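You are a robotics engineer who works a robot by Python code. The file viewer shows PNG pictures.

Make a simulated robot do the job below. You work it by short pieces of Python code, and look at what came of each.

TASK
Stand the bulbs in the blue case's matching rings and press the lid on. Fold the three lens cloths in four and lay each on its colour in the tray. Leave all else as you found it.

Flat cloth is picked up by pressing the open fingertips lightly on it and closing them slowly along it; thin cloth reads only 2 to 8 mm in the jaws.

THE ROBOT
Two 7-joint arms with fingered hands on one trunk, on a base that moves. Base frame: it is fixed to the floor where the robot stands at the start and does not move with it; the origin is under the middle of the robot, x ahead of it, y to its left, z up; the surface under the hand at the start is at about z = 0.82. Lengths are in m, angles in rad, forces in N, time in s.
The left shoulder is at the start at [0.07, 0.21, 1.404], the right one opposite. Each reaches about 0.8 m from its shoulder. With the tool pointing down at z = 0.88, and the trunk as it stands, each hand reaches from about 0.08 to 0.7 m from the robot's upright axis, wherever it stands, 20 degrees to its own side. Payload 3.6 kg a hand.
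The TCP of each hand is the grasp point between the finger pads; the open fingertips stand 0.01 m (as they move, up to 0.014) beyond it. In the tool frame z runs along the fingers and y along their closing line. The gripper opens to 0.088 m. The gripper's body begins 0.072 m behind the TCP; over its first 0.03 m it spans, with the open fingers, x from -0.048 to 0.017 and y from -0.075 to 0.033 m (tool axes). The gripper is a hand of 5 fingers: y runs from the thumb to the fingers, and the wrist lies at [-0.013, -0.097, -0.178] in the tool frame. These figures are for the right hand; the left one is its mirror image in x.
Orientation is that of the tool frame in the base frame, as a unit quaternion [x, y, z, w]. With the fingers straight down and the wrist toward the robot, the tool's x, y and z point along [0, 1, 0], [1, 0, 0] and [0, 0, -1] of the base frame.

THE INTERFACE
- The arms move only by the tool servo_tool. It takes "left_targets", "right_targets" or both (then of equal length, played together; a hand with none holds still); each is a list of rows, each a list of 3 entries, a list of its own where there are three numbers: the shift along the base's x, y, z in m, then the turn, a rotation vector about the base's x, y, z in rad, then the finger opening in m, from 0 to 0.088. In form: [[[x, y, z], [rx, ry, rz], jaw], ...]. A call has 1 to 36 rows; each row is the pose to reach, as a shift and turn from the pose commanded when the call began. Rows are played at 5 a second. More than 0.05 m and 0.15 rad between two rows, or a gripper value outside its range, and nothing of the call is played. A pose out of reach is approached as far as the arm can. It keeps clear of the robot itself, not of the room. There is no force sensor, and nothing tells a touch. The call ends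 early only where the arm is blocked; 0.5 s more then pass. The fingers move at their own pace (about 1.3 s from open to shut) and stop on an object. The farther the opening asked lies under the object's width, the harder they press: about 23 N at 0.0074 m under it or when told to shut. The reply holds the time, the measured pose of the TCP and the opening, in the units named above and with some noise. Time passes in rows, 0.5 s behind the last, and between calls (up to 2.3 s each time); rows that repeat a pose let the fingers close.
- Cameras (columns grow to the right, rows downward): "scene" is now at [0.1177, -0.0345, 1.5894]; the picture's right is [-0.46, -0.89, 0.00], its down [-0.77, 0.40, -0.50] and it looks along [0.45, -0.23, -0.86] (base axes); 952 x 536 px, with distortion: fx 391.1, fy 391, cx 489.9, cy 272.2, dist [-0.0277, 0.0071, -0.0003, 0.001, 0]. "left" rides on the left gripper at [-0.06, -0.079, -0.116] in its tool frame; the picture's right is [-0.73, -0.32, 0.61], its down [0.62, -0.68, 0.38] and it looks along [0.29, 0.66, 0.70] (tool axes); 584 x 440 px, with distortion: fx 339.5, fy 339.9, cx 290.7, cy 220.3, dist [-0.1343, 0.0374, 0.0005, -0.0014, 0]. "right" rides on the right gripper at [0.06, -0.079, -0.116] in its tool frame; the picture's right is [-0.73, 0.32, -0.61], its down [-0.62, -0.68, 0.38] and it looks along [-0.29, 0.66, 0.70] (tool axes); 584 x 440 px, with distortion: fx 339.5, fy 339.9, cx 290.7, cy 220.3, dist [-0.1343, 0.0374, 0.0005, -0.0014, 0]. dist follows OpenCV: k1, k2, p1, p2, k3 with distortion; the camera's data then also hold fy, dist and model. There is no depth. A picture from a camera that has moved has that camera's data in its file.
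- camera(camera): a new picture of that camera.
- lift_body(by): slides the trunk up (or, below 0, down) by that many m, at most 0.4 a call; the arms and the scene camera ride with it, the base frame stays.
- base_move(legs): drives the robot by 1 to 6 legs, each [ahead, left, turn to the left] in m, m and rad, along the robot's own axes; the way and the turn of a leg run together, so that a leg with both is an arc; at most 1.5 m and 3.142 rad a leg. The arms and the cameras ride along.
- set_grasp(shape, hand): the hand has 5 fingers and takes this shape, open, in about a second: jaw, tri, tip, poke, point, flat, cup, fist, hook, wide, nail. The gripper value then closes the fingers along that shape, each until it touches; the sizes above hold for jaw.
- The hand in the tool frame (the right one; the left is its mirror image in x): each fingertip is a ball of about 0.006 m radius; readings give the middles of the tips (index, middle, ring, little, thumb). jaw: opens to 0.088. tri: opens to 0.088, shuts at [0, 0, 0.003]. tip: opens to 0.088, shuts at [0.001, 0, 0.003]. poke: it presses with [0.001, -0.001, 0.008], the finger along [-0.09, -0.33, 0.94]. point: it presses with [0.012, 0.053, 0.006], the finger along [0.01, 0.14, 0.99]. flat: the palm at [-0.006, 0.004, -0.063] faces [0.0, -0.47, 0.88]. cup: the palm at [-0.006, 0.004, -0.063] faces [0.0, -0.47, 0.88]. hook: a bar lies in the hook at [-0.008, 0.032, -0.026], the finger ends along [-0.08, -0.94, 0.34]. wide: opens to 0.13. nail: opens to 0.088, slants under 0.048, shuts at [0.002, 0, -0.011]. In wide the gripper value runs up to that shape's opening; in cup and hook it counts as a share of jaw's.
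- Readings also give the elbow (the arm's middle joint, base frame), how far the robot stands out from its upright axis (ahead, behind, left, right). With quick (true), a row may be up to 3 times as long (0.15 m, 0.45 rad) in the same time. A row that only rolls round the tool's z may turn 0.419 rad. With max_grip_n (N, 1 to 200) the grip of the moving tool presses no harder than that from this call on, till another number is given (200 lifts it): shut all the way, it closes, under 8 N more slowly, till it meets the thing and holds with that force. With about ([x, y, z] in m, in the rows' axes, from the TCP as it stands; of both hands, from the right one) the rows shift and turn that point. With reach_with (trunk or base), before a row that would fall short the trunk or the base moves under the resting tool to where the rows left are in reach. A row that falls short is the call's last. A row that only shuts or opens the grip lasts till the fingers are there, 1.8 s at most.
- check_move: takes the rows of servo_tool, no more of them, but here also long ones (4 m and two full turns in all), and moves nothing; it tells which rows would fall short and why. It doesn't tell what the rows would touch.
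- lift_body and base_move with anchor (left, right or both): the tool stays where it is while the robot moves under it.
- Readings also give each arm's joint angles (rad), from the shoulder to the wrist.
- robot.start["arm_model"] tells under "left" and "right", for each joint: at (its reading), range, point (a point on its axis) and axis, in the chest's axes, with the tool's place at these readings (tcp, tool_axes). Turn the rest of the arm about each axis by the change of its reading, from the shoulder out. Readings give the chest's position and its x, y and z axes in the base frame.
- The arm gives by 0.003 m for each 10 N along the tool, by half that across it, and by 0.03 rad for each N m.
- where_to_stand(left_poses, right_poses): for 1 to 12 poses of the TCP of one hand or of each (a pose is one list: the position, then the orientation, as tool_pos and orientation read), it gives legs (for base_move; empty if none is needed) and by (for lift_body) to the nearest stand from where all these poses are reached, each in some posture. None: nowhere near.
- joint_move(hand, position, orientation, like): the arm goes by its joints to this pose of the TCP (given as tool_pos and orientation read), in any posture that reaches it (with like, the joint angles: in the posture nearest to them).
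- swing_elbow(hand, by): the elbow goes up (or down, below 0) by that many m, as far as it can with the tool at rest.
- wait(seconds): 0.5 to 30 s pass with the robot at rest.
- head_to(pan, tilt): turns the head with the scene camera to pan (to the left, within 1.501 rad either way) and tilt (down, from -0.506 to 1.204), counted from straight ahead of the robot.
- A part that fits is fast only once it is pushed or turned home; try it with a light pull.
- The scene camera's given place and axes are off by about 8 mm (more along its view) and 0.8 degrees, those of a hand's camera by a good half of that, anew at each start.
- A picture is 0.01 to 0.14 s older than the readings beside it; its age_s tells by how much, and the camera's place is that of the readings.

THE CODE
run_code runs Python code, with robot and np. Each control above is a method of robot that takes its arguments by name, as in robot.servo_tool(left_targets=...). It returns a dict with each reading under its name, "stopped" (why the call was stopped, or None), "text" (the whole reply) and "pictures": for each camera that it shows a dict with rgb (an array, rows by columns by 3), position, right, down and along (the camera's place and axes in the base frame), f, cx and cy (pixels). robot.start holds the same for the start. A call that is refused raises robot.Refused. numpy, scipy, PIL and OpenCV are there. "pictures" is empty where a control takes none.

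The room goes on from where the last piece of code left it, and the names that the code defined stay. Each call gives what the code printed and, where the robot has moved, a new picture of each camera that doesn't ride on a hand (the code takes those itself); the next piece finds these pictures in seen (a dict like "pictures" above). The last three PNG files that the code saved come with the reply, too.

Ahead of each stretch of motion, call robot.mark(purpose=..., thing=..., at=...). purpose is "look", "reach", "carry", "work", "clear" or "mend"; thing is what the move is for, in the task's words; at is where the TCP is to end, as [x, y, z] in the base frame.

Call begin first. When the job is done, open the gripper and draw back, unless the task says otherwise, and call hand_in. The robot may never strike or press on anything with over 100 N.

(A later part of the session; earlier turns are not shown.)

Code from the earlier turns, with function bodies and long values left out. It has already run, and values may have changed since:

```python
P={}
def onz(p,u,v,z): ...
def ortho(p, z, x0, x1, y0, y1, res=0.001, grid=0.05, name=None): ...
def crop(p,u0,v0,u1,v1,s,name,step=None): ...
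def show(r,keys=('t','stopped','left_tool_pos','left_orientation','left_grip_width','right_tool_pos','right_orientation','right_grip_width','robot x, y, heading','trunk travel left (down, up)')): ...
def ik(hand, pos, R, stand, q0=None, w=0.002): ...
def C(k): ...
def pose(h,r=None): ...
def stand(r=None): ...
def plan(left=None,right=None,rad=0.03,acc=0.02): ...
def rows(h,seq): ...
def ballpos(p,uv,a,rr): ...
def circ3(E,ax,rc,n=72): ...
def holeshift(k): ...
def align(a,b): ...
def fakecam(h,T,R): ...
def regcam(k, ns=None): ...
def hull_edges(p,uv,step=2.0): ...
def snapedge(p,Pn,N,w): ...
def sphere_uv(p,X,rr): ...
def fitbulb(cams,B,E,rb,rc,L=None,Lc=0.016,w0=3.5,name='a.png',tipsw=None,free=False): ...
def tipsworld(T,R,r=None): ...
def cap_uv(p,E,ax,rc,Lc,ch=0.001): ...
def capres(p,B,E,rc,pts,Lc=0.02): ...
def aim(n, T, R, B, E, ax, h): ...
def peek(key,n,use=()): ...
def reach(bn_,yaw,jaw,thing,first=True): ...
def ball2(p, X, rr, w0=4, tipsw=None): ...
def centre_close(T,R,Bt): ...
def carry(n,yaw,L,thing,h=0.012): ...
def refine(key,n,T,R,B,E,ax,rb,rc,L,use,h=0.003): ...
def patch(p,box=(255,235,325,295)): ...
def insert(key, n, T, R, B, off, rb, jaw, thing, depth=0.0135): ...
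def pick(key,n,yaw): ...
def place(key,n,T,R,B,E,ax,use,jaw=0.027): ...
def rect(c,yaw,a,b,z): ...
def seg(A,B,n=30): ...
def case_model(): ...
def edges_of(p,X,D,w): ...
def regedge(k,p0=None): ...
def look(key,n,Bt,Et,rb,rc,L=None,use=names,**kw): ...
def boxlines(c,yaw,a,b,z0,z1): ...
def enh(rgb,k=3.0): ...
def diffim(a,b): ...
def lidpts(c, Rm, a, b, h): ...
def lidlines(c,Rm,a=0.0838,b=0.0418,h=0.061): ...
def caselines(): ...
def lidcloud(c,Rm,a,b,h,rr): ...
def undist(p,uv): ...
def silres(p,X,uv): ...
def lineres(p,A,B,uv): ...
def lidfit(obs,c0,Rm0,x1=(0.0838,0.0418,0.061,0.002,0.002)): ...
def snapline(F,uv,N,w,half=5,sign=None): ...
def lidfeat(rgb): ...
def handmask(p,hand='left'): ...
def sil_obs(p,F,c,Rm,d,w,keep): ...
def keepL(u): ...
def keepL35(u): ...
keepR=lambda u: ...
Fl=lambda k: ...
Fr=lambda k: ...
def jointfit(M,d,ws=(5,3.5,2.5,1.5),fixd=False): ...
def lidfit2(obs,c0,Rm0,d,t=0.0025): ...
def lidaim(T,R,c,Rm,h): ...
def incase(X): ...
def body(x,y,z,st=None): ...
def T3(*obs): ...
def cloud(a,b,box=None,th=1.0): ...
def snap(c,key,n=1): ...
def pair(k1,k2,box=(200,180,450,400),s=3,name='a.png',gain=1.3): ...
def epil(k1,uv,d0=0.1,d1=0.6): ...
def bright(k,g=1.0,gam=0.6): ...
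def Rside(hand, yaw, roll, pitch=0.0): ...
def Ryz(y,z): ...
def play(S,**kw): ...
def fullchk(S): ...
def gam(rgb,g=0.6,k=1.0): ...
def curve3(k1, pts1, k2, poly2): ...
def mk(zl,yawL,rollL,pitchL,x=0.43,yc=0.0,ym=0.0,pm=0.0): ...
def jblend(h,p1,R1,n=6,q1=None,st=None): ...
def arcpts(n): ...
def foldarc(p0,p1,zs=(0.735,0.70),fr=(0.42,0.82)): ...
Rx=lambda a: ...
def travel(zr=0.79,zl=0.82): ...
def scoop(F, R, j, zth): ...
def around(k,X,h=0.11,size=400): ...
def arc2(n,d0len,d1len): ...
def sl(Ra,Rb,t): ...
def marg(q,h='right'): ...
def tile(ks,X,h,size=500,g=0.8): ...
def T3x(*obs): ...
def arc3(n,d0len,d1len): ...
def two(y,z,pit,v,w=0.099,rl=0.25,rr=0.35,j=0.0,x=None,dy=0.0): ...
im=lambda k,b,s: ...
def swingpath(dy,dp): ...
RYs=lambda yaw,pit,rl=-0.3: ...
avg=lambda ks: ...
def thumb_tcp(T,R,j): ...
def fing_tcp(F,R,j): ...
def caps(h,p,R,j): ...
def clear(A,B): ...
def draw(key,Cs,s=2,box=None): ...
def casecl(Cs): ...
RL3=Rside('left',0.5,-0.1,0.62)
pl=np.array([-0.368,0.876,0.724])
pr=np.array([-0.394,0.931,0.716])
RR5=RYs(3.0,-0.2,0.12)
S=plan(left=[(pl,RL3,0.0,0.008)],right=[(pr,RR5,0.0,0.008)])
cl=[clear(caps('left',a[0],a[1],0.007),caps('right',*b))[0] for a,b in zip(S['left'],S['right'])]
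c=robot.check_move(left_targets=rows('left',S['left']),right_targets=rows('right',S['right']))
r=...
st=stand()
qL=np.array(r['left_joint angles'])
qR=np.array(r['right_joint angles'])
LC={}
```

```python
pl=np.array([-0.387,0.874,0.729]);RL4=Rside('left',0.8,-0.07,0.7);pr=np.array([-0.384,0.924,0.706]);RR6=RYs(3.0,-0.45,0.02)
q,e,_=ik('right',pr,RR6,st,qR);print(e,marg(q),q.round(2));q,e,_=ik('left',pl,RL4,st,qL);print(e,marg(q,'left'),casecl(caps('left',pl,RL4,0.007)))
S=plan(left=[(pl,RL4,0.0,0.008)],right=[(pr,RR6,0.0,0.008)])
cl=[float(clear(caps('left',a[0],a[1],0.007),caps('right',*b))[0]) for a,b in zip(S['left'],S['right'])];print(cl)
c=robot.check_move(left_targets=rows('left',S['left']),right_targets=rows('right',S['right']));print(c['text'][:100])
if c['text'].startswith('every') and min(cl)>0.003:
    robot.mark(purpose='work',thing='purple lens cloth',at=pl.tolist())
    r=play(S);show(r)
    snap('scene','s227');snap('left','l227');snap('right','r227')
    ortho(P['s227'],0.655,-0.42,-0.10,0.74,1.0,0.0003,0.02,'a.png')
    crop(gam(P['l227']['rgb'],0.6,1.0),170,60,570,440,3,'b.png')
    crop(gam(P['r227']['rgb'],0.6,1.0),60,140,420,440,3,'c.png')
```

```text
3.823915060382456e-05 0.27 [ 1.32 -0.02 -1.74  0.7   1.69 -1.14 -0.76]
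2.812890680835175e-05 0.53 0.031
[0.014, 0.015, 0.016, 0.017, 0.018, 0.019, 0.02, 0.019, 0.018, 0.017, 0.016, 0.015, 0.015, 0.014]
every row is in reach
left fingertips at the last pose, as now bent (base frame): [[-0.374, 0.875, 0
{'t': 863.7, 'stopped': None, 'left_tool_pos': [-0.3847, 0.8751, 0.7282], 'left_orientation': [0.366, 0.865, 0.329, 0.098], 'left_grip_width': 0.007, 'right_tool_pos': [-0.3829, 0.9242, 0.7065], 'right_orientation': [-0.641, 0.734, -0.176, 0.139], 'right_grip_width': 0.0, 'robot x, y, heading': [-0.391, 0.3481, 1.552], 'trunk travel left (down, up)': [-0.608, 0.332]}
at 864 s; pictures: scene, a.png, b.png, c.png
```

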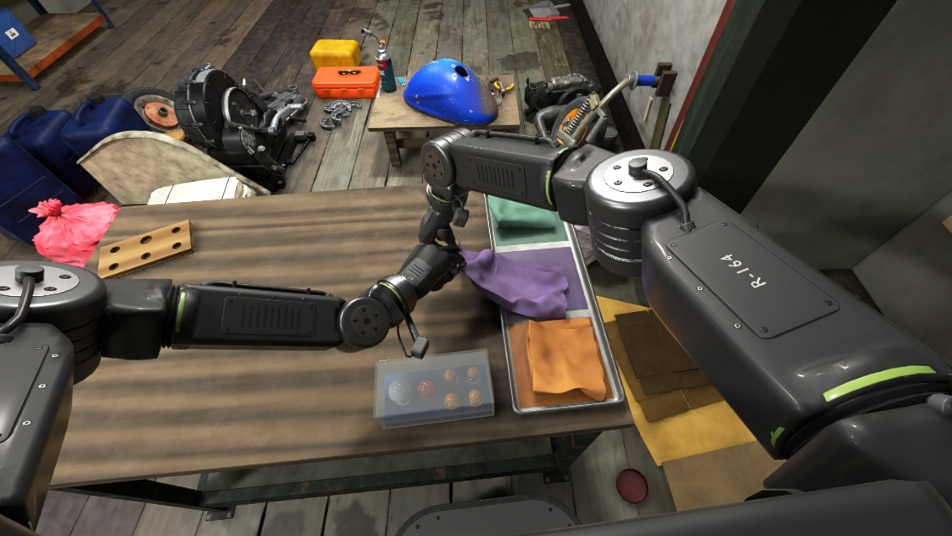

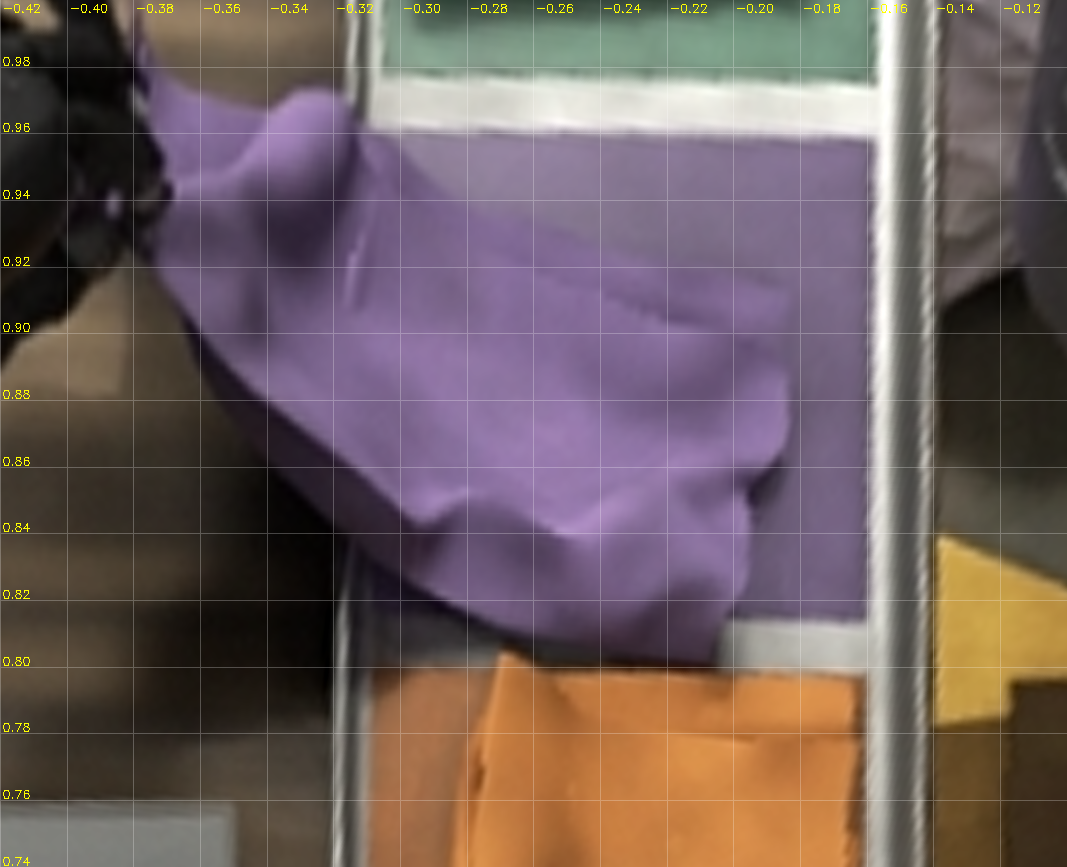

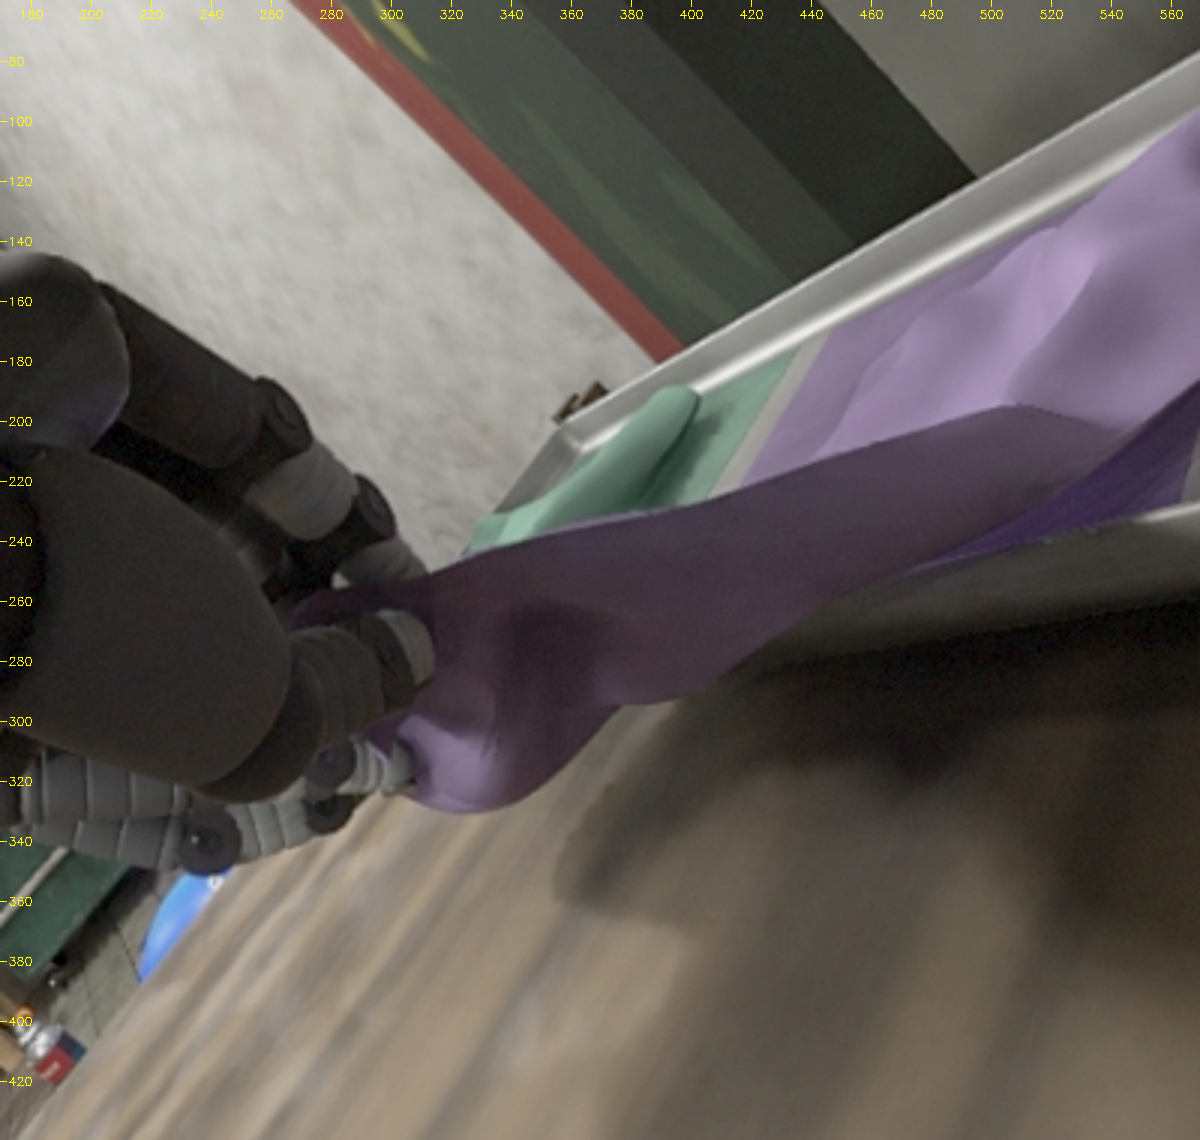

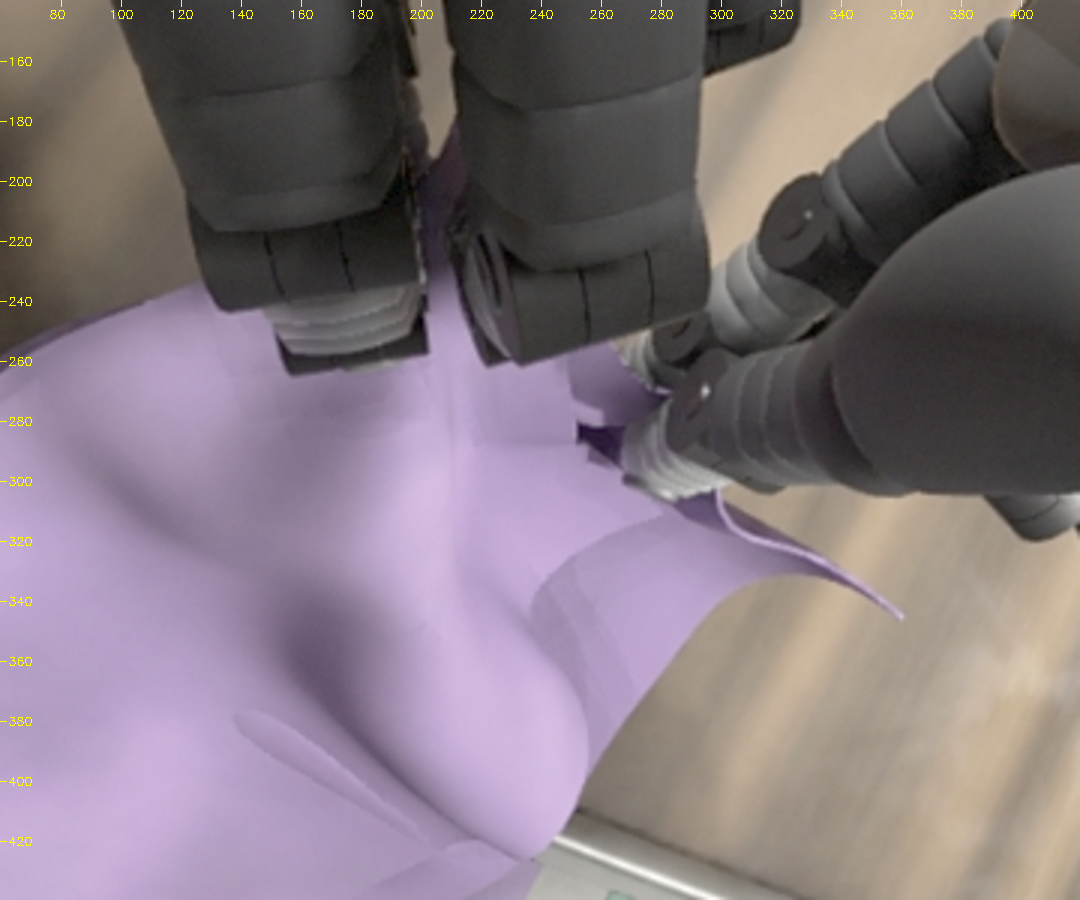

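```python
st=stand();qL=np.array(r['left_joint angles']);qR=np.array(r['right_joint angles'])
pl=np.array([-0.212,0.845,0.695]);pr=np.array([-0.198,0.897,0.695])
LC={}
for k in [(0.1,-0.35,0),(0,-0.45,0.1),(-0.2,-0.45,0.1),(-0.2,-0.45,0.3),(0,-0.6,0.1),(-0.2,-0.6,0.1),(-0.3,-0.5,-0.1),(0,-0.5,-0.15)]:
    R=Rside('left',*k);q,e,el=ik('left',pl,R,st,qL);A=caps('left',pl,R,0.007);LC[k]=A;print(k,round(e,4),marg(q,'left'),q.round(2),casecl(A),A[-1][0].round(3),el.round(2))
for k in [(2.95,0.2,0.05),(2.9,0.2,0.15),(2.9,0.35,0.15),(2.9,0.35,0.3),(2.9,0.5,0.2),(2.7,0.35,0.2),(3.1,0.35,0.2)]:
    R=RYs(*k);q,e,el=ik('right',pr,R,st,qR);B=caps('right',pr,R,0)
    print(k,round(e,4),marg(q),q.round(2),[float(clear(A,B)[0]) for A in LC.values()])
```

```text
(0.1, -0.35, 0) 0.0145 0.0 [ 1.68 -0.3  -2.57  1.27  2.86  0.1  -1.09] 0.079 [-0.281  0.741  0.783] [-0.49  0.71  1.08]
(0, -0.45, 0.1) 0.0001 0.02 [ 1.66 -0.25 -2.54  1.34  2.74  0.24 -1.17] 0.051 [-0.302  0.744  0.766] [-0.5   0.71  1.07]
(-0.2, -0.45, 0.1) 0.0 0.48 [ 0.93  0.08 -1.4   1.26  1.13 -0.65 -0.88] 0.047 [-0.32   0.764  0.766] [-0.59  0.67  0.89]
(-0.2, -0.45, 0.3) 0.0 0.51 [ 0.84  0.1  -1.27  1.2   1.5  -0.61 -1.35] 0.035 [-0.338  0.777  0.748] [-0.6   0.66  0.87]
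(0, -0.6, 0.1) 0.0014 0.0 [ 1.65 -0.27 -2.57  1.41  2.86  0.42 -1.38] 0.037 [-0.302  0.735  0.75 ] [-0.5   0.71  1.07]
(-0.2, -0.6, 0.1) 0.0001 0.15 [ 1.56 -0.13 -2.42  1.35  2.53  0.22 -1.4 ] 0.028 [-0.322  0.755  0.75 ] [-0.54  0.72  1.05]
(-0.3, -0.5, -0.1) 0.0 0.44 [ 1.    0.03 -1.48  1.28  0.94 -0.75 -0.72] 0.058 [-0.309  0.758  0.774] [-0.58  0.68  0.91]
(0, -0.5, -0.15) 0.0414 0.0 [ 1.68 -0.29 -2.57  1.29  2.86  0.13 -1.25] 0.081 [-0.273  0.732  0.777] [-0.49  0.71  1.08]
(2.95, 0.2, 0.05) 0.0 0.37 [ 0.93  0.7  -1.18  1.11  2.04 -1.04 -1.37] [0.009, 0.015, 0.014, 0.013, 0.023, 0.022, 0.018, 0.018]
(2.9, 0.2, 0.15) 0.0 0.33 [ 0.96  0.68 -1.2   1.04  2.08 -1.08 -1.31] [0.015, 0.021, 0.02, 0.018, 0.025, 0.028, 0.024, 0.021]
(2.9, 0.35, 0.15) 0.0 0.29 [ 0.85  0.66 -1.05  0.98  2.15 -1.13 -1.44] [0.012, 0.019, 0.019, 0.019, 0.025, 0.028, 0.023, 0.021]
(2.9, 0.35, 0.3) 0.0 0.17 [ 0.94  0.59 -1.14  0.78  2.25 -1.25 -1.41] [0.019, 0.025, 0.026, 0.025, 0.025, 0.028, 0.027, 0.024]
(2.9, 0.5, 0.2) 0.0 0.19 [ 0.8   0.61 -0.94  0.85  2.25 -1.22 -1.54] [0.012, 0.02, 0.022, 0.022, 0.026, 0.028, 0.025, 0.021]
(2.7, 0.35, 0.2) 0.0 0.42 [ 0.71  0.7  -0.86  1.14  2.   -0.99 -1.19] [0.015, 0.022, 0.023, 0.023, 0.025, 0.027, 0.022, 0.02]
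(3.1, 0.35, 0.2) 0.0001 0.03 [ 1.04  0.51 -1.29  0.61  2.33 -1.38 -1.66] [0.014, 0.021, 0.02, 0.019, 0.024, 0.026, 0.024, 0.022]
at 864 s; pictures: none, as the robot has not moved
```

```python
RLm=Rside('left',0.25,-0.28,0.45);RRm=RYs(2.95,-0.1,0.1);RLf=Rside('left',-0.2,-0.5,0.15);RRf=RYs(2.85,0.28,0.15)
pl=np.array([-0.228,0.848,0.722]);pr=np.array([-0.213,0.9,0.724])
S=plan(left=[(np.array([-0.315,0.864,0.755]),RLm,0.0,0.016),(pl,RLf,0.0,0.014)],right=[(np.array([-0.305,0.916,0.748]),RRm,0.0,0.016),(pr,RRf,0.0,0.014)],rad=0.05)
for a,b in zip(S['left'],S['right']): print(a[0].round(3),b[0].round(3),np.linalg.norm(a[0]-b[0]).round(3),clear(caps('left',a[0],a[1],0.007),caps('right',*b))[0],casecl(caps('left',a[0],a[1],0.007)))
c=robot.check_move(left_targets=rows('left',S['left']),right_targets=rows('right',S['right']));print(c['text'][:300])
```

```text
[-0.383  0.873  0.731] [-0.379  0.924  0.709] 0.055 0.014 0.033
[-0.377  0.873  0.733] [-0.373  0.923  0.712] 0.055 0.013 0.035
[-0.372  0.872  0.734] [-0.367  0.922  0.715] 0.054 0.013 0.038
[-0.366  0.871  0.736] [-0.361  0.922  0.718] 0.054 0.013 0.041
[-0.361  0.87   0.738] [-0.356  0.921  0.721] 0.054 0.013 0.044
[-0.355  0.87   0.74 ] [-0.349  0.92   0.724] 0.054 0.013 0.048
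[-0.35   0.869  0.742] [-0.343  0.92   0.728] 0.054 0.013 0.051
[-0.345  0.868  0.744] [-0.337  0.919  0.731] 0.053 0.013 0.055
[-0.339  0.867  0.746] [-0.331  0.919  0.733] 0.053 0.014 0.058
[-0.334  0.867  0.747] [-0.325  0.918  0.736] 0.053 0.014 0.061
[-0.328  0.866  0.748] [-0.319  0.917  0.738] 0.053 0.014 0.064
[-0.323  0.865  0.749] [-0.313  0.916  0.739] 0.053 0.014 0.067
[-0.318  0.864  0.749] [-0.307  0.916  0.74 ] 0.053 0.014 0.07
[-0.311  0.863  0.749] [-0.3    0.915  0.741] 0.053 0.015 0.071
[-0.304  0.862  0.748] [-0.293  0.914  0.741] 0.053 0.016 0.071
[-0.297  0.861  0.747] [-0.286  0.913  0.741] 0.053 0.016 0.071
[-0.29   0.859  0.745] [-0.278  0.911  0.74 ] 0.053 0.017 0.07
[-0.283  0.858  0.743] [-0.271  0.91   0.739] 0.053 0.017 0.069
[-0.276  0.857  0.74 ] [-0.264  0.909  0.737] 0.054 0.018 0.067
[-0.269  0.856  0.738] [-0.256  0.908  0.735] 0.054 0.019 0.066
[-0.261  0.854  0.735] [-0.248  0.906  0.733] 0.054 0.019 0.064
[-0.255  0.853  0.732] [-0.241  0.905  0.731] 0.054 0.02 0.063
[-0.248  0.852  0.729] [-0.234  0.904  0.729] 0.054 0.021 0.061
[-0.24   0.85   0.727] [-0.226  0.902  0.727] 0.054 0.021 0.06
[-0.233  0.849  0.724] [-0.219  0.901  0.725] 0.054 0.022 0.059
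[-0.228  0.848  0.722] [-0.213  0.9    0.724] 0.054 0.023 0.059
every row is in reach
left fingertips at the last pose, as now bent (base frame): [[-0.218, 0.841, 0.716], [-0.219, 0.854, 0.725], [-0.239, 0.843, 0.778], [-0.24, 0.85, 0.787], [-0.228, 0.847, 0.72]]
right fingertips at the last pose, as now bent (base frame): [[-0.217, 0.893, 0.722], [-0.213, 0.906
at 864 s; pictures: scene
```

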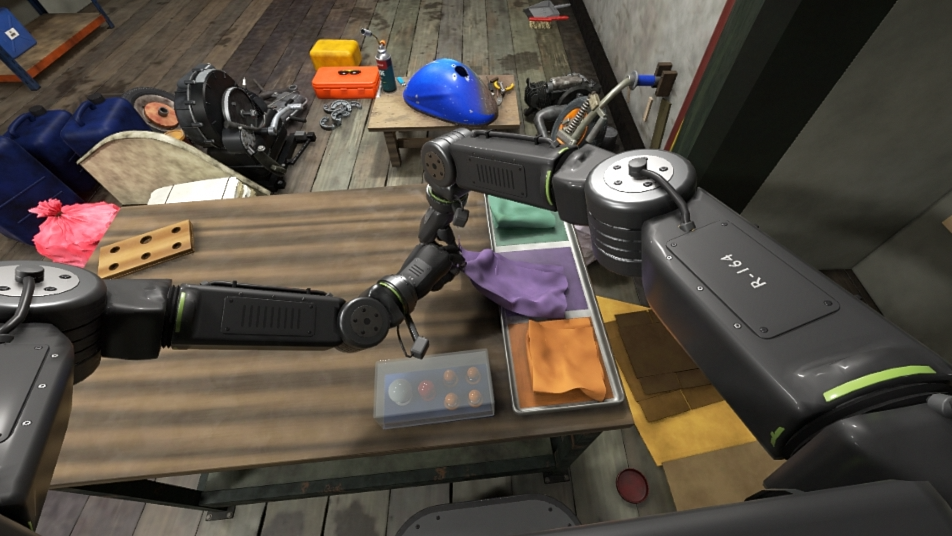

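```python
robot.mark(purpose='work',thing='purple lens cloth',at=pr.tolist())
r=play(S);show(r)
snap('scene','s228');snap('left','l228');snap('right','r228')
crop(gam(P['s228']['rgb'],0.7,1.0),440,200,640,350,6,'a.png')
crop(gam(P['l228']['rgb'],0.6,1.0),184,100,584,440,3,'b.png')
crop(gam(P['r228']['rgb'],0.6,1.0),60,100,460,440,3,'c.png')
```

```text
{'t': 870.3, 'stopped': None, 'left_tool_pos': [-0.2254, 0.8476, 0.7216], 'left_orientation': [0.759, 0.598, 0.238, -0.099], 'left_grip_width': 0.007, 'right_tool_pos': [-0.2137, 0.9006, 0.7232], 'right_orientation': [-0.58, 0.799, 0.068, -0.143], 'right_grip_width': 0.0, 'robot x, y, heading': [-0.391, 0.3481, 1.552], 'trunk travel left (down, up)': [-0.608, 0.332]}
at 870 s; pictures: scene, a.png, b.png, c.png
```

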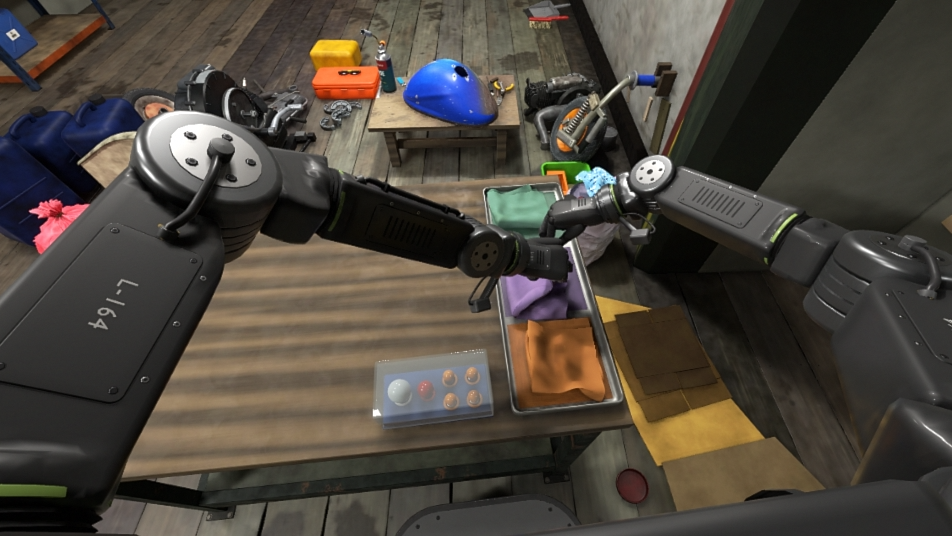

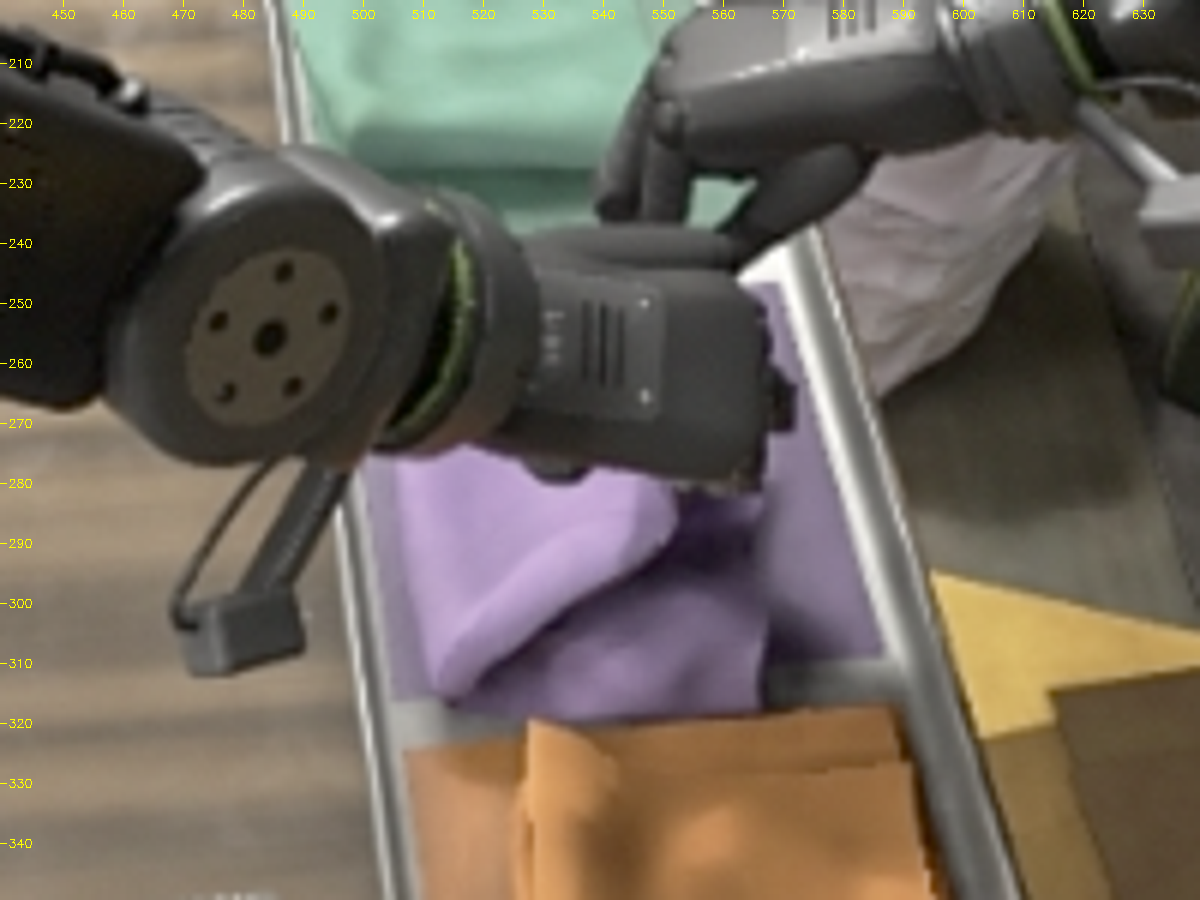

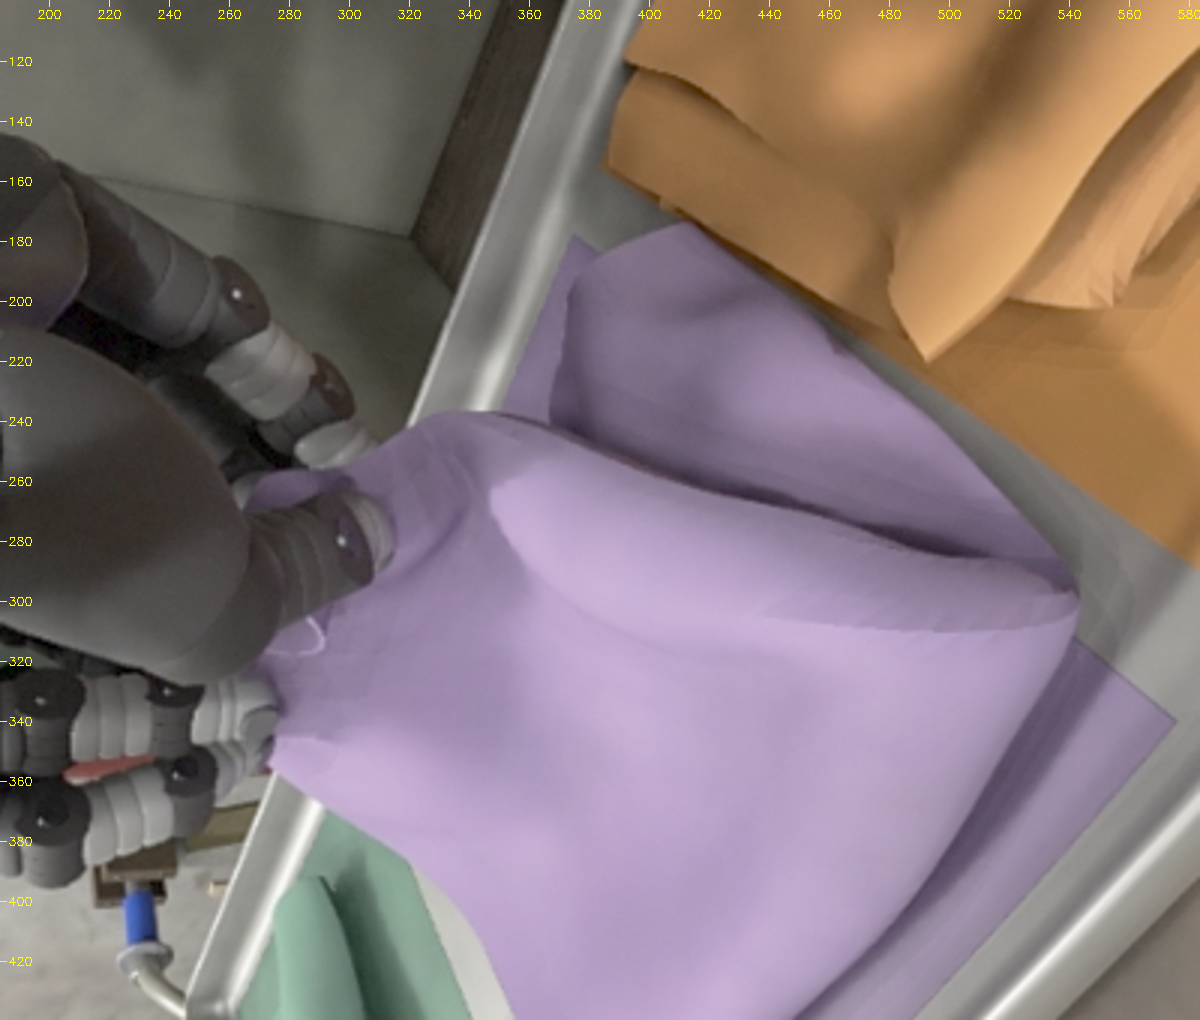

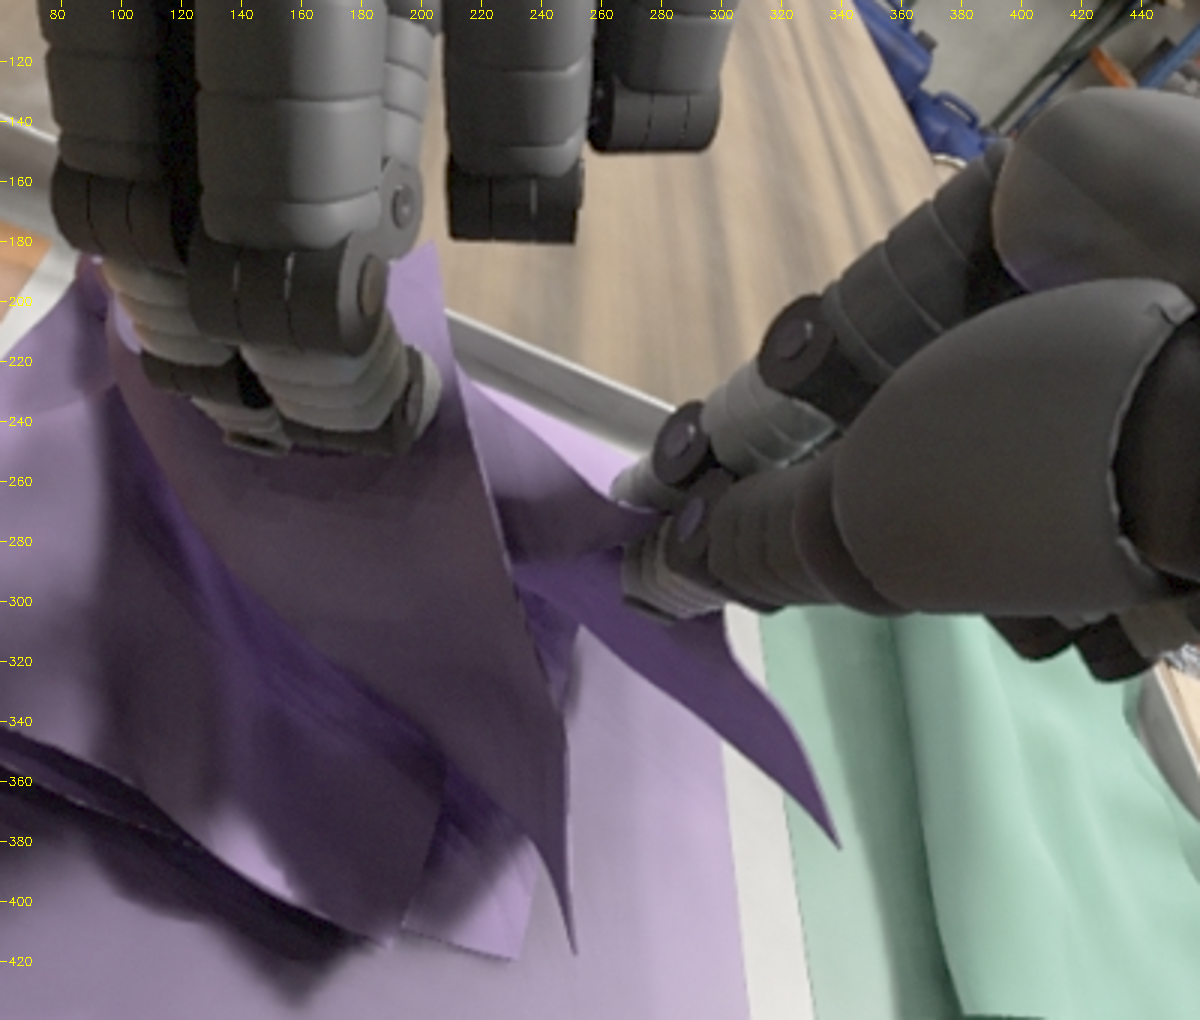

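```python
c=C('r228');pL=pose('left')[0];pR_=pose('right')[0]
print('lowB',onz(c,232,419,0.651).round(3),'lowA',onz(c,190,414,0.657).round(3))
for z in (0.66,0.67,0.68,0.69,0.70,0.71,0.72):
    a=onz(c,252,417,z);b=onz(c,340,383,z);print(z,'A',a.round(3),np.linalg.norm(a-pL).round(3),'B',b.round(3),np.linalg.norm(b-pR_).round(3))
print('fold near',T3(('l228',543,301),('s228',514,315.5)),'near corner',T3(('l228',413,174),('s228',565,317.5)))
for uv in [(520,345),(480,405),(450,438)]: print(onz(C('l228'),*uv,0.662).round(3))
print('field corners',onz(C('l228'),576,340,0.649).round(3),onz(C('l228'),375,178,0.649).round(3))
```

```text
lowB [-0.178  0.908  0.651] lowA [-0.176  0.884  0.657]
0.66 A [-0.177  0.914  0.66 ] 0.103 B [-0.201  0.977  0.66 ] 0.1
0.67 A [-0.173  0.908  0.67 ] 0.095 B [-0.196  0.967  0.67 ] 0.087
0.68 A [-0.17   0.903  0.68 ] 0.088 B [-0.191  0.957  0.68 ] 0.075
0.69 A [-0.167  0.897  0.69 ] 0.083 B [-0.186  0.947  0.69 ] 0.063
0.7 A [-0.163  0.891  0.7  ] 0.079 B [-0.181  0.937  0.7  ] 0.054
0.71 A [-0.16   0.885  0.71 ] 0.076 B [-0.177  0.927  0.71 ] 0.048
0.72 A [-0.157  0.879  0.72 ] 0.075 B [-0.172  0.917  0.72 ] 0.045
fold near (array([-0.2905,  0.8085,  0.6591]), np.float64(4.0)) near corner (array([-0.2013,  0.7933,  0.659 ]), np.float64(0.4))
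[-0.295  0.824  0.662]
[-0.296  0.855  0.662]
[-0.295  0.877  0.662]
field corners [-0.303  0.815  0.649] [-0.156  0.811  0.649]
at 870 s; pictures: none, as the robot has not moved
```

```python
st=stand();qL=np.array(r['left_joint angles']);qR=np.array(r['right_joint angles']);print(qL.round(2),qR.round(2),st)
pl=np.array([-0.214,0.816,0.686]);pr=np.array([-0.2,0.869,0.692])
LC={}
for k in [(-0.2,-0.5,0.15),(-0.2,-0.5,0),(-0.1,-0.5,0.05),(-0.1,-0.4,0.0),(0,-0.4,0.1),(-0.2,-0.5,-0.12),(0.05,-0.45,0.2)]:
    R=Rside('left',*k);q,e,el=ik('left',pl,R,st,qL);A=caps('left',pl,R,0.007);LC[k]=A
    d=R@RLf.T@(np.array([-0.167,0.897,0.69])-pL)
    print(k,round(e,4),marg(q,'left'),q.round(2),casecl(A),A[-1][0].round(3),el.round(2),'corner',(pl+d).round(3))
for k in [(2.85,0.28,0.15),(2.85,0.45,0.15),(3.0,0.35,0.12)]:
    R=RYs(*k);q,e,el=ik('right',pr,R,st,qR);B=caps('right',pr,R,0)
    print(k,round(e,4),marg(q),q.round(2),[float(clear(A,B)[0]) for A in LC.values()])
```

```text
[ 1.58  0.01 -2.3   1.42  2.16  0.07 -1.07] [ 1.05  0.76 -1.38  1.19  2.27 -0.92 -1.28] (-0.391, 0.3481, 1.552, 1.0745)
(-0.2, -0.5, 0.15) 0.0001 0.19 [ 1.52 -0.08 -2.38  1.39  2.37  0.17 -1.25] 0.022 [-0.328  0.735  0.748] [-0.55  0.72  1.04] corner [-0.156  0.865  0.654]
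(-0.2, -0.5, 0) 0.0001 0.0 [ 1.67 -0.29 -2.57  1.41  2.75  0.24 -1.31] 0.04 [-0.313  0.726  0.759] [-0.49  0.71  1.08] corner [-0.164  0.87   0.649]
(-0.1, -0.5, 0.05) 0.0001 0.0 [ 1.65 -0.26 -2.54  1.43  2.86  0.31 -1.39] 0.039 [-0.309  0.719  0.755] [-0.5   0.71  1.08] corner [-0.166  0.874  0.65 ]
(-0.1, -0.4, 0.0) 0.0011 0.0 [ 1.68 -0.3  -2.57  1.38  2.86  0.17 -1.27] 0.054 [-0.303  0.724  0.769] [-0.49  0.71  1.08] corner [-0.17   0.871  0.643]
(0, -0.4, 0.1) 0.0001 0.02 [ 1.65 -0.25 -2.54  1.41  2.8   0.28 -1.2 ] 0.047 [-0.304  0.719  0.762] [-0.5   0.71  1.07] corner [-0.169  0.873  0.646]
(-0.2, -0.5, -0.12) 0.0182 0.0 [ 1.68 -0.3  -2.57  1.39  2.86  0.18 -1.4 ] 0.054 [-0.3    0.719  0.767] [-0.49  0.71  1.08] corner [-0.171  0.874  0.645]
(0.05, -0.45, 0.2) 0.0001 0.06 [ 1.54 -0.13 -2.42  1.45  2.81  0.36 -1.43] 0.031 [-0.31   0.714  0.748] [-0.54  0.72  1.05] corner [-0.167  0.876  0.654]
(2.85, 0.28, 0.15) 0.0 0.4 [ 0.77  0.76 -1.03  1.22  2.04 -1.01 -1.26] [0.023, 0.023, 0.024, 0.019, 0.019, 0.024, 0.021]
(2.85, 0.45, 0.15) 0.0 0.35 [ 0.64  0.72 -0.83  1.16  2.12 -1.06 -1.42] [0.023, 0.023, 0.023, 0.017, 0.016, 0.023, 0.019]
(3.0, 0.35, 0.12) 0.0 0.28 [ 0.83  0.72 -1.09  1.09  2.18 -1.13 -1.5 ] [0.02, 0.02, 0.021, 0.015, 0.015, 0.021, 0.018]
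at 870 s; pictures: none, as the robot has not moved
```

```python
RLg=Rside('left',-0.12,-0.47,0.15);RRg=RYs(2.85,0.35,0.15)
pl=np.array([-0.217,0.817,0.688]);pr=np.array([-0.203,0.869,0.694])
S=plan(left=[(np.array([-0.222,0.835,0.698]),RLg,0.0,0.01),(pl,RLg,0.0,0.008)],right=[(np.array([-0.207,0.887,0.703]),RRg,0.0,0.01),(pr,RRg,0.0,0.008)],rad=0.01)
cl=[float(clear(caps('left',a[0],a[1],0.007),caps('right',*b))[0]) for a,b in zip(S['left'],S['right'])];print(cl,casecl(caps('left',pl,RLg,0.007)))
c=robot.check_move(left_targets=rows('left',S['left']),right_targets=rows('right',S['right']));print(c['text'][:100])
if c['text'].startswith('every') and min(cl)>0.003:
    robot.mark(purpose='work',thing='purple lens cloth',at=pl.tolist())
    r=play(S);show(r)
    snap('scene','s229');snap('left','l229');snap('right','r229')
    crop(gam(P['s229']['rgb'],0.7,1.0),440,200,640,350,6,'a.png')
    crop(gam(P['l229']['rgb'],0.6,1.0),184,100,584,440,3,'b.png')
    crop(gam(P['r229']['rgb'],0.55,1.0),0,100,400,440,3,'c.png')
```

```text
[0.022, 0.022, 0.021, 0.021, 0.021, 0.021] 0.028
every row is in reach
left fingertips at the last pose, as now bent (base frame): [[-0.207, 0.81, 0.
{'t': 872.2, 'stopped': None, 'left_tool_pos': [-0.2148, 0.8174, 0.6874], 'left_orientation': [0.738, 0.629, 0.223, -0.097], 'left_grip_width': 0.007, 'right_tool_pos': [-0.2033, 0.8696, 0.6935], 'right_orientation': [-0.575, 0.796, 0.094, -0.165], 'right_grip_width': 0.0, 'robot x, y, heading': [-0.391, 0.3481, 1.552], 'trunk travel left (down, up)': [-0.608, 0.332]}
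at 872 s; pictures: scene, a.png, b.png, c.png
```

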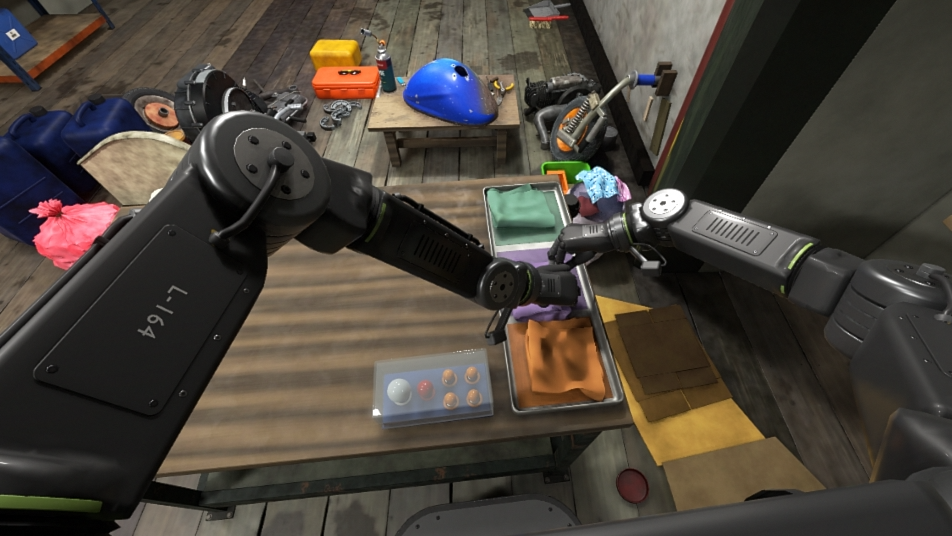

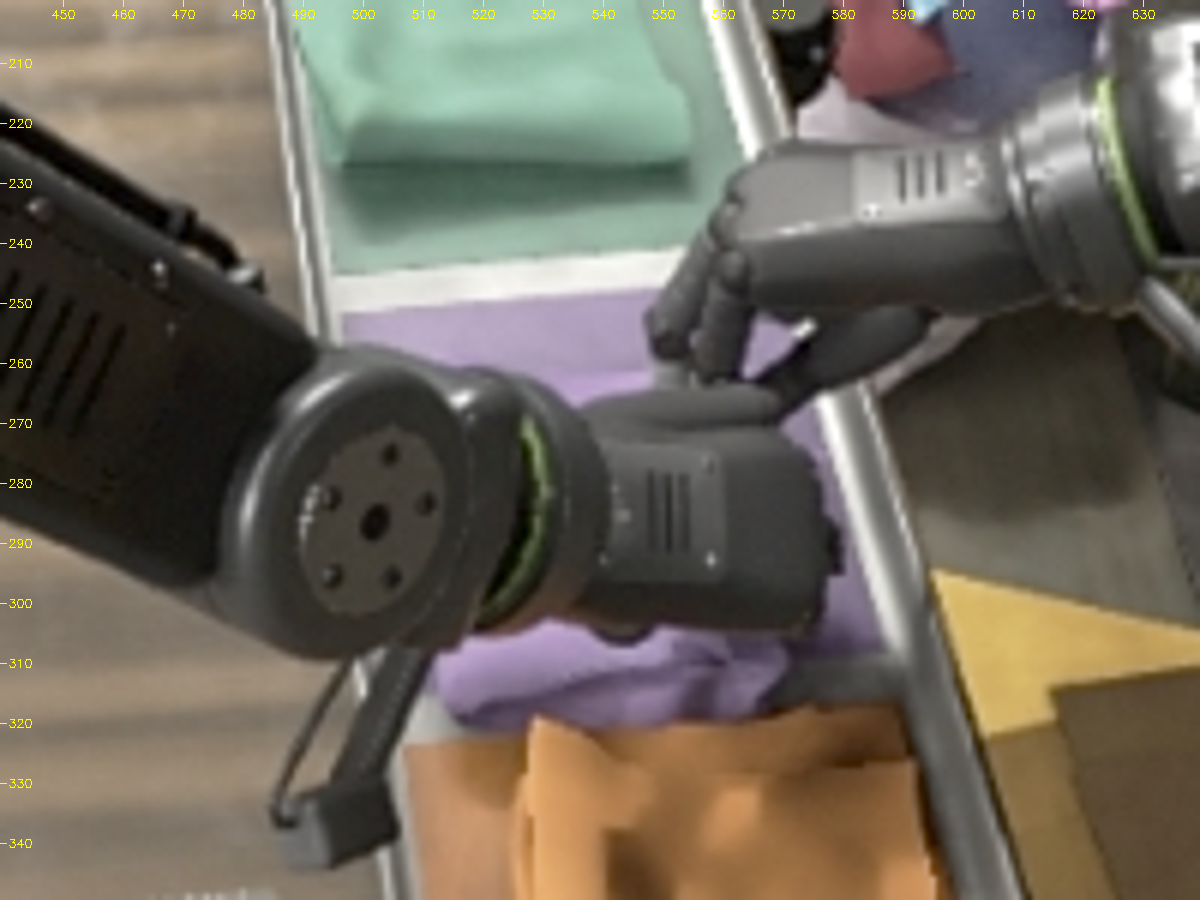

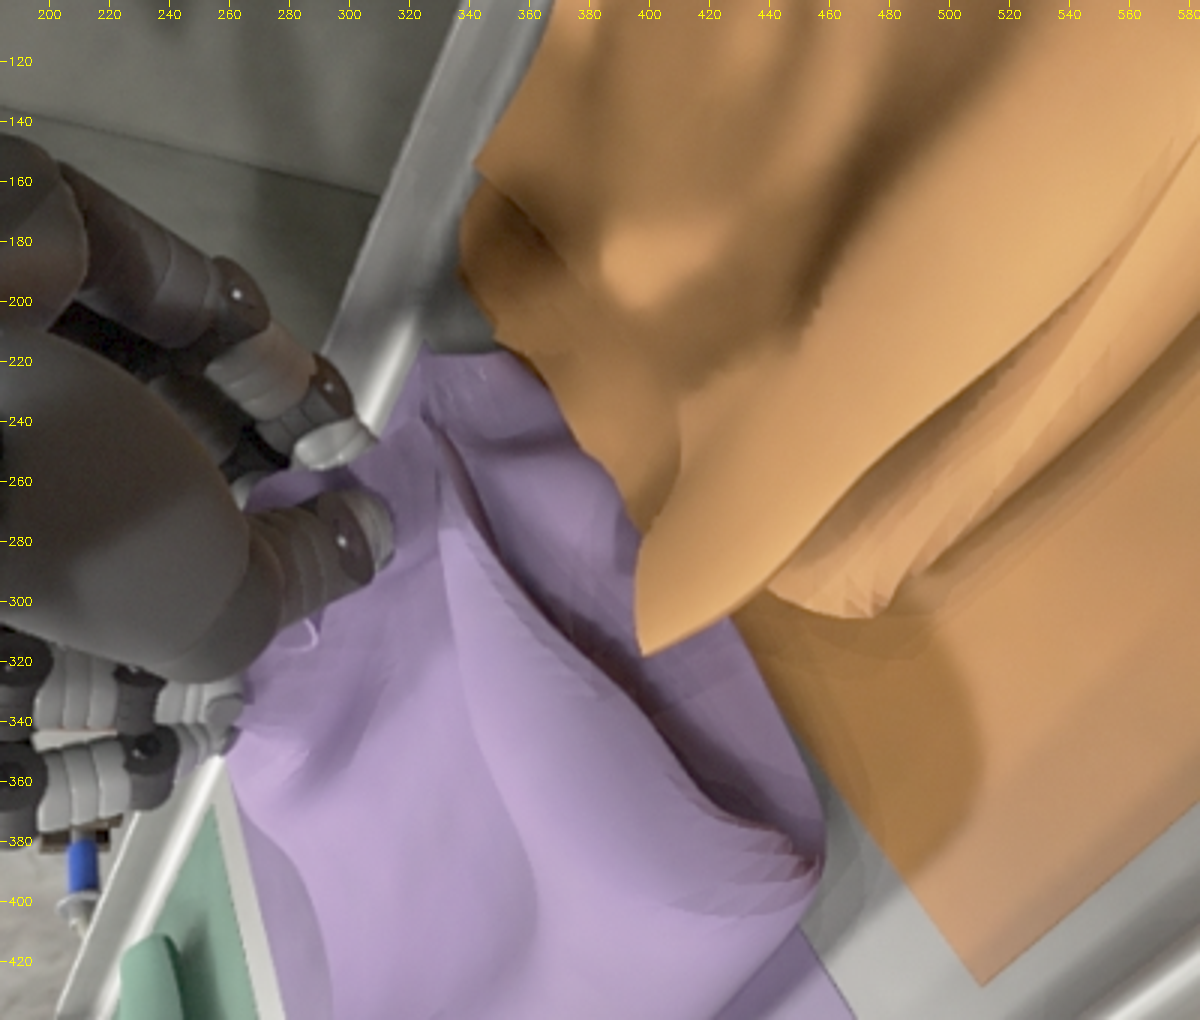

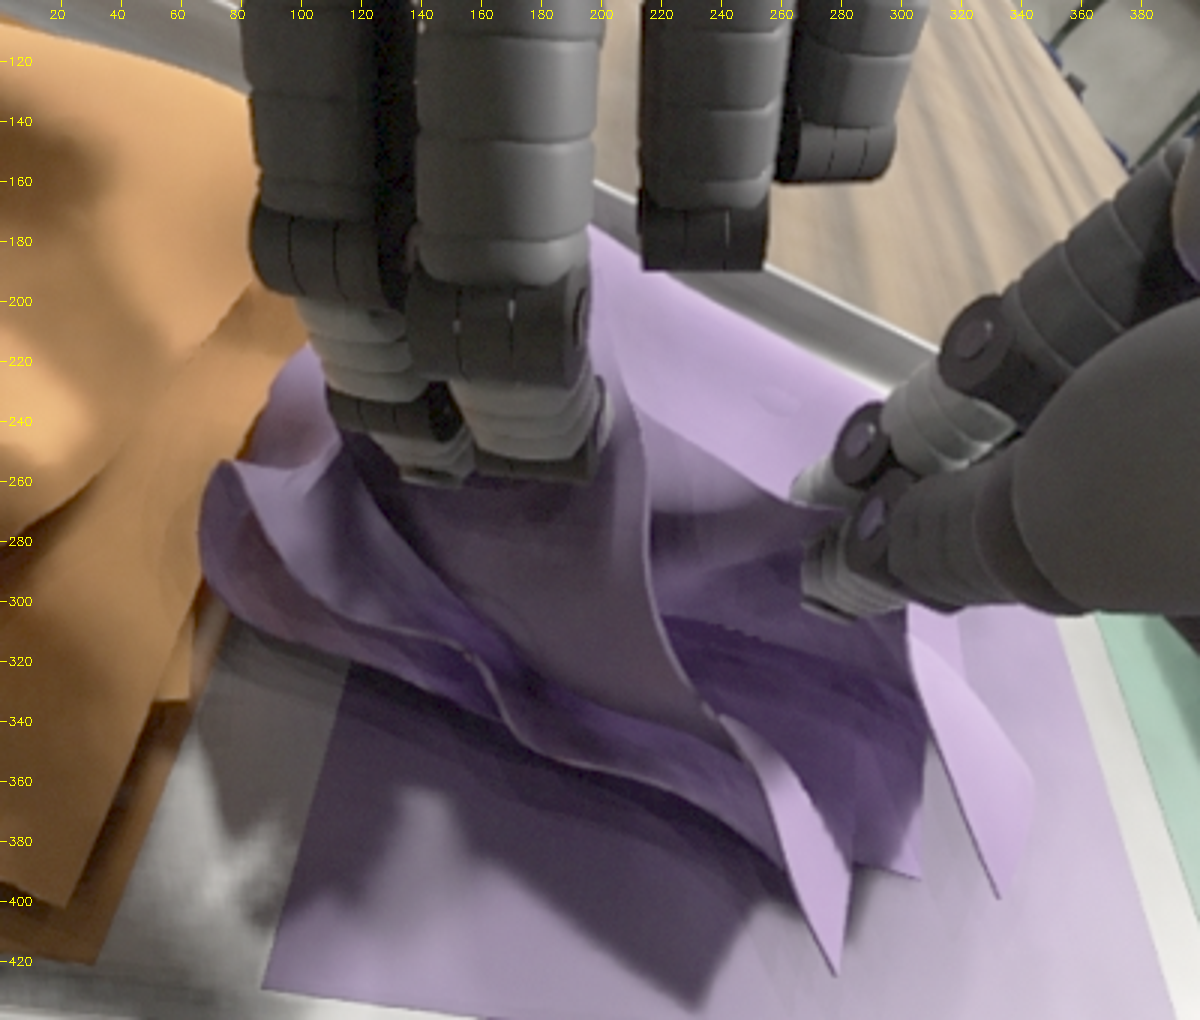

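```python
c=C('r229');pL=pose('left')[0];pR_=pose('right')[0]
print('lowB',onz(c,306,392,0.651).round(3),'lowA',onz(c,283,388,0.655).round(3))
for z in (0.652,0.66,0.67,0.68,0.69):
    a=onz(c,278,424,z);b=onz(c,332,398,z);print(z,'A',a.round(3),np.linalg.norm(a-pL).round(3),'B',b.round(3),np.linalg.norm(b-pR_).round(3))
print('low crease',[onz(c,67,275,z).round(3) for z in (0.66,0.67)],'orange',[onz(c,22,402,z).round(3) for z in (0.66,0.67)],onz(c,31,421,0.652).round(3))
print('fold near',T3(('l229',457,390),('s229',513,315)))
```

```text
lowB [-0.175  0.902  0.651] lowA [-0.173  0.886  0.655]
0.652 A [-0.158  0.883  0.652] 0.093 B [-0.173  0.917  0.652] 0.07
0.66 A [-0.155  0.877  0.66 ] 0.088 B [-0.169  0.909  0.66 ] 0.062
0.67 A [-0.151  0.87   0.67 ] 0.084 B [-0.164  0.899  0.67 ] 0.055
0.68 A [-0.148  0.862  0.68 ] 0.081 B [-0.159  0.889  0.68 ] 0.051
0.69 A [-0.144  0.855  0.69 ] 0.081 B [-0.154  0.879  0.69 ] 0.051
low crease [array([-0.199,  0.788,  0.66 ]), array([-0.191,  0.789,  0.67 ])] orange [array([-0.153,  0.79 ,  0.66 ]), array([-0.149,  0.79 ,  0.67 ])] [-0.151  0.794  0.652]
fold near (array([-0.288 ,  0.8103,  0.6503]), np.float64(12.4))
at 872 s; pictures: none, as the robot has not moved
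```

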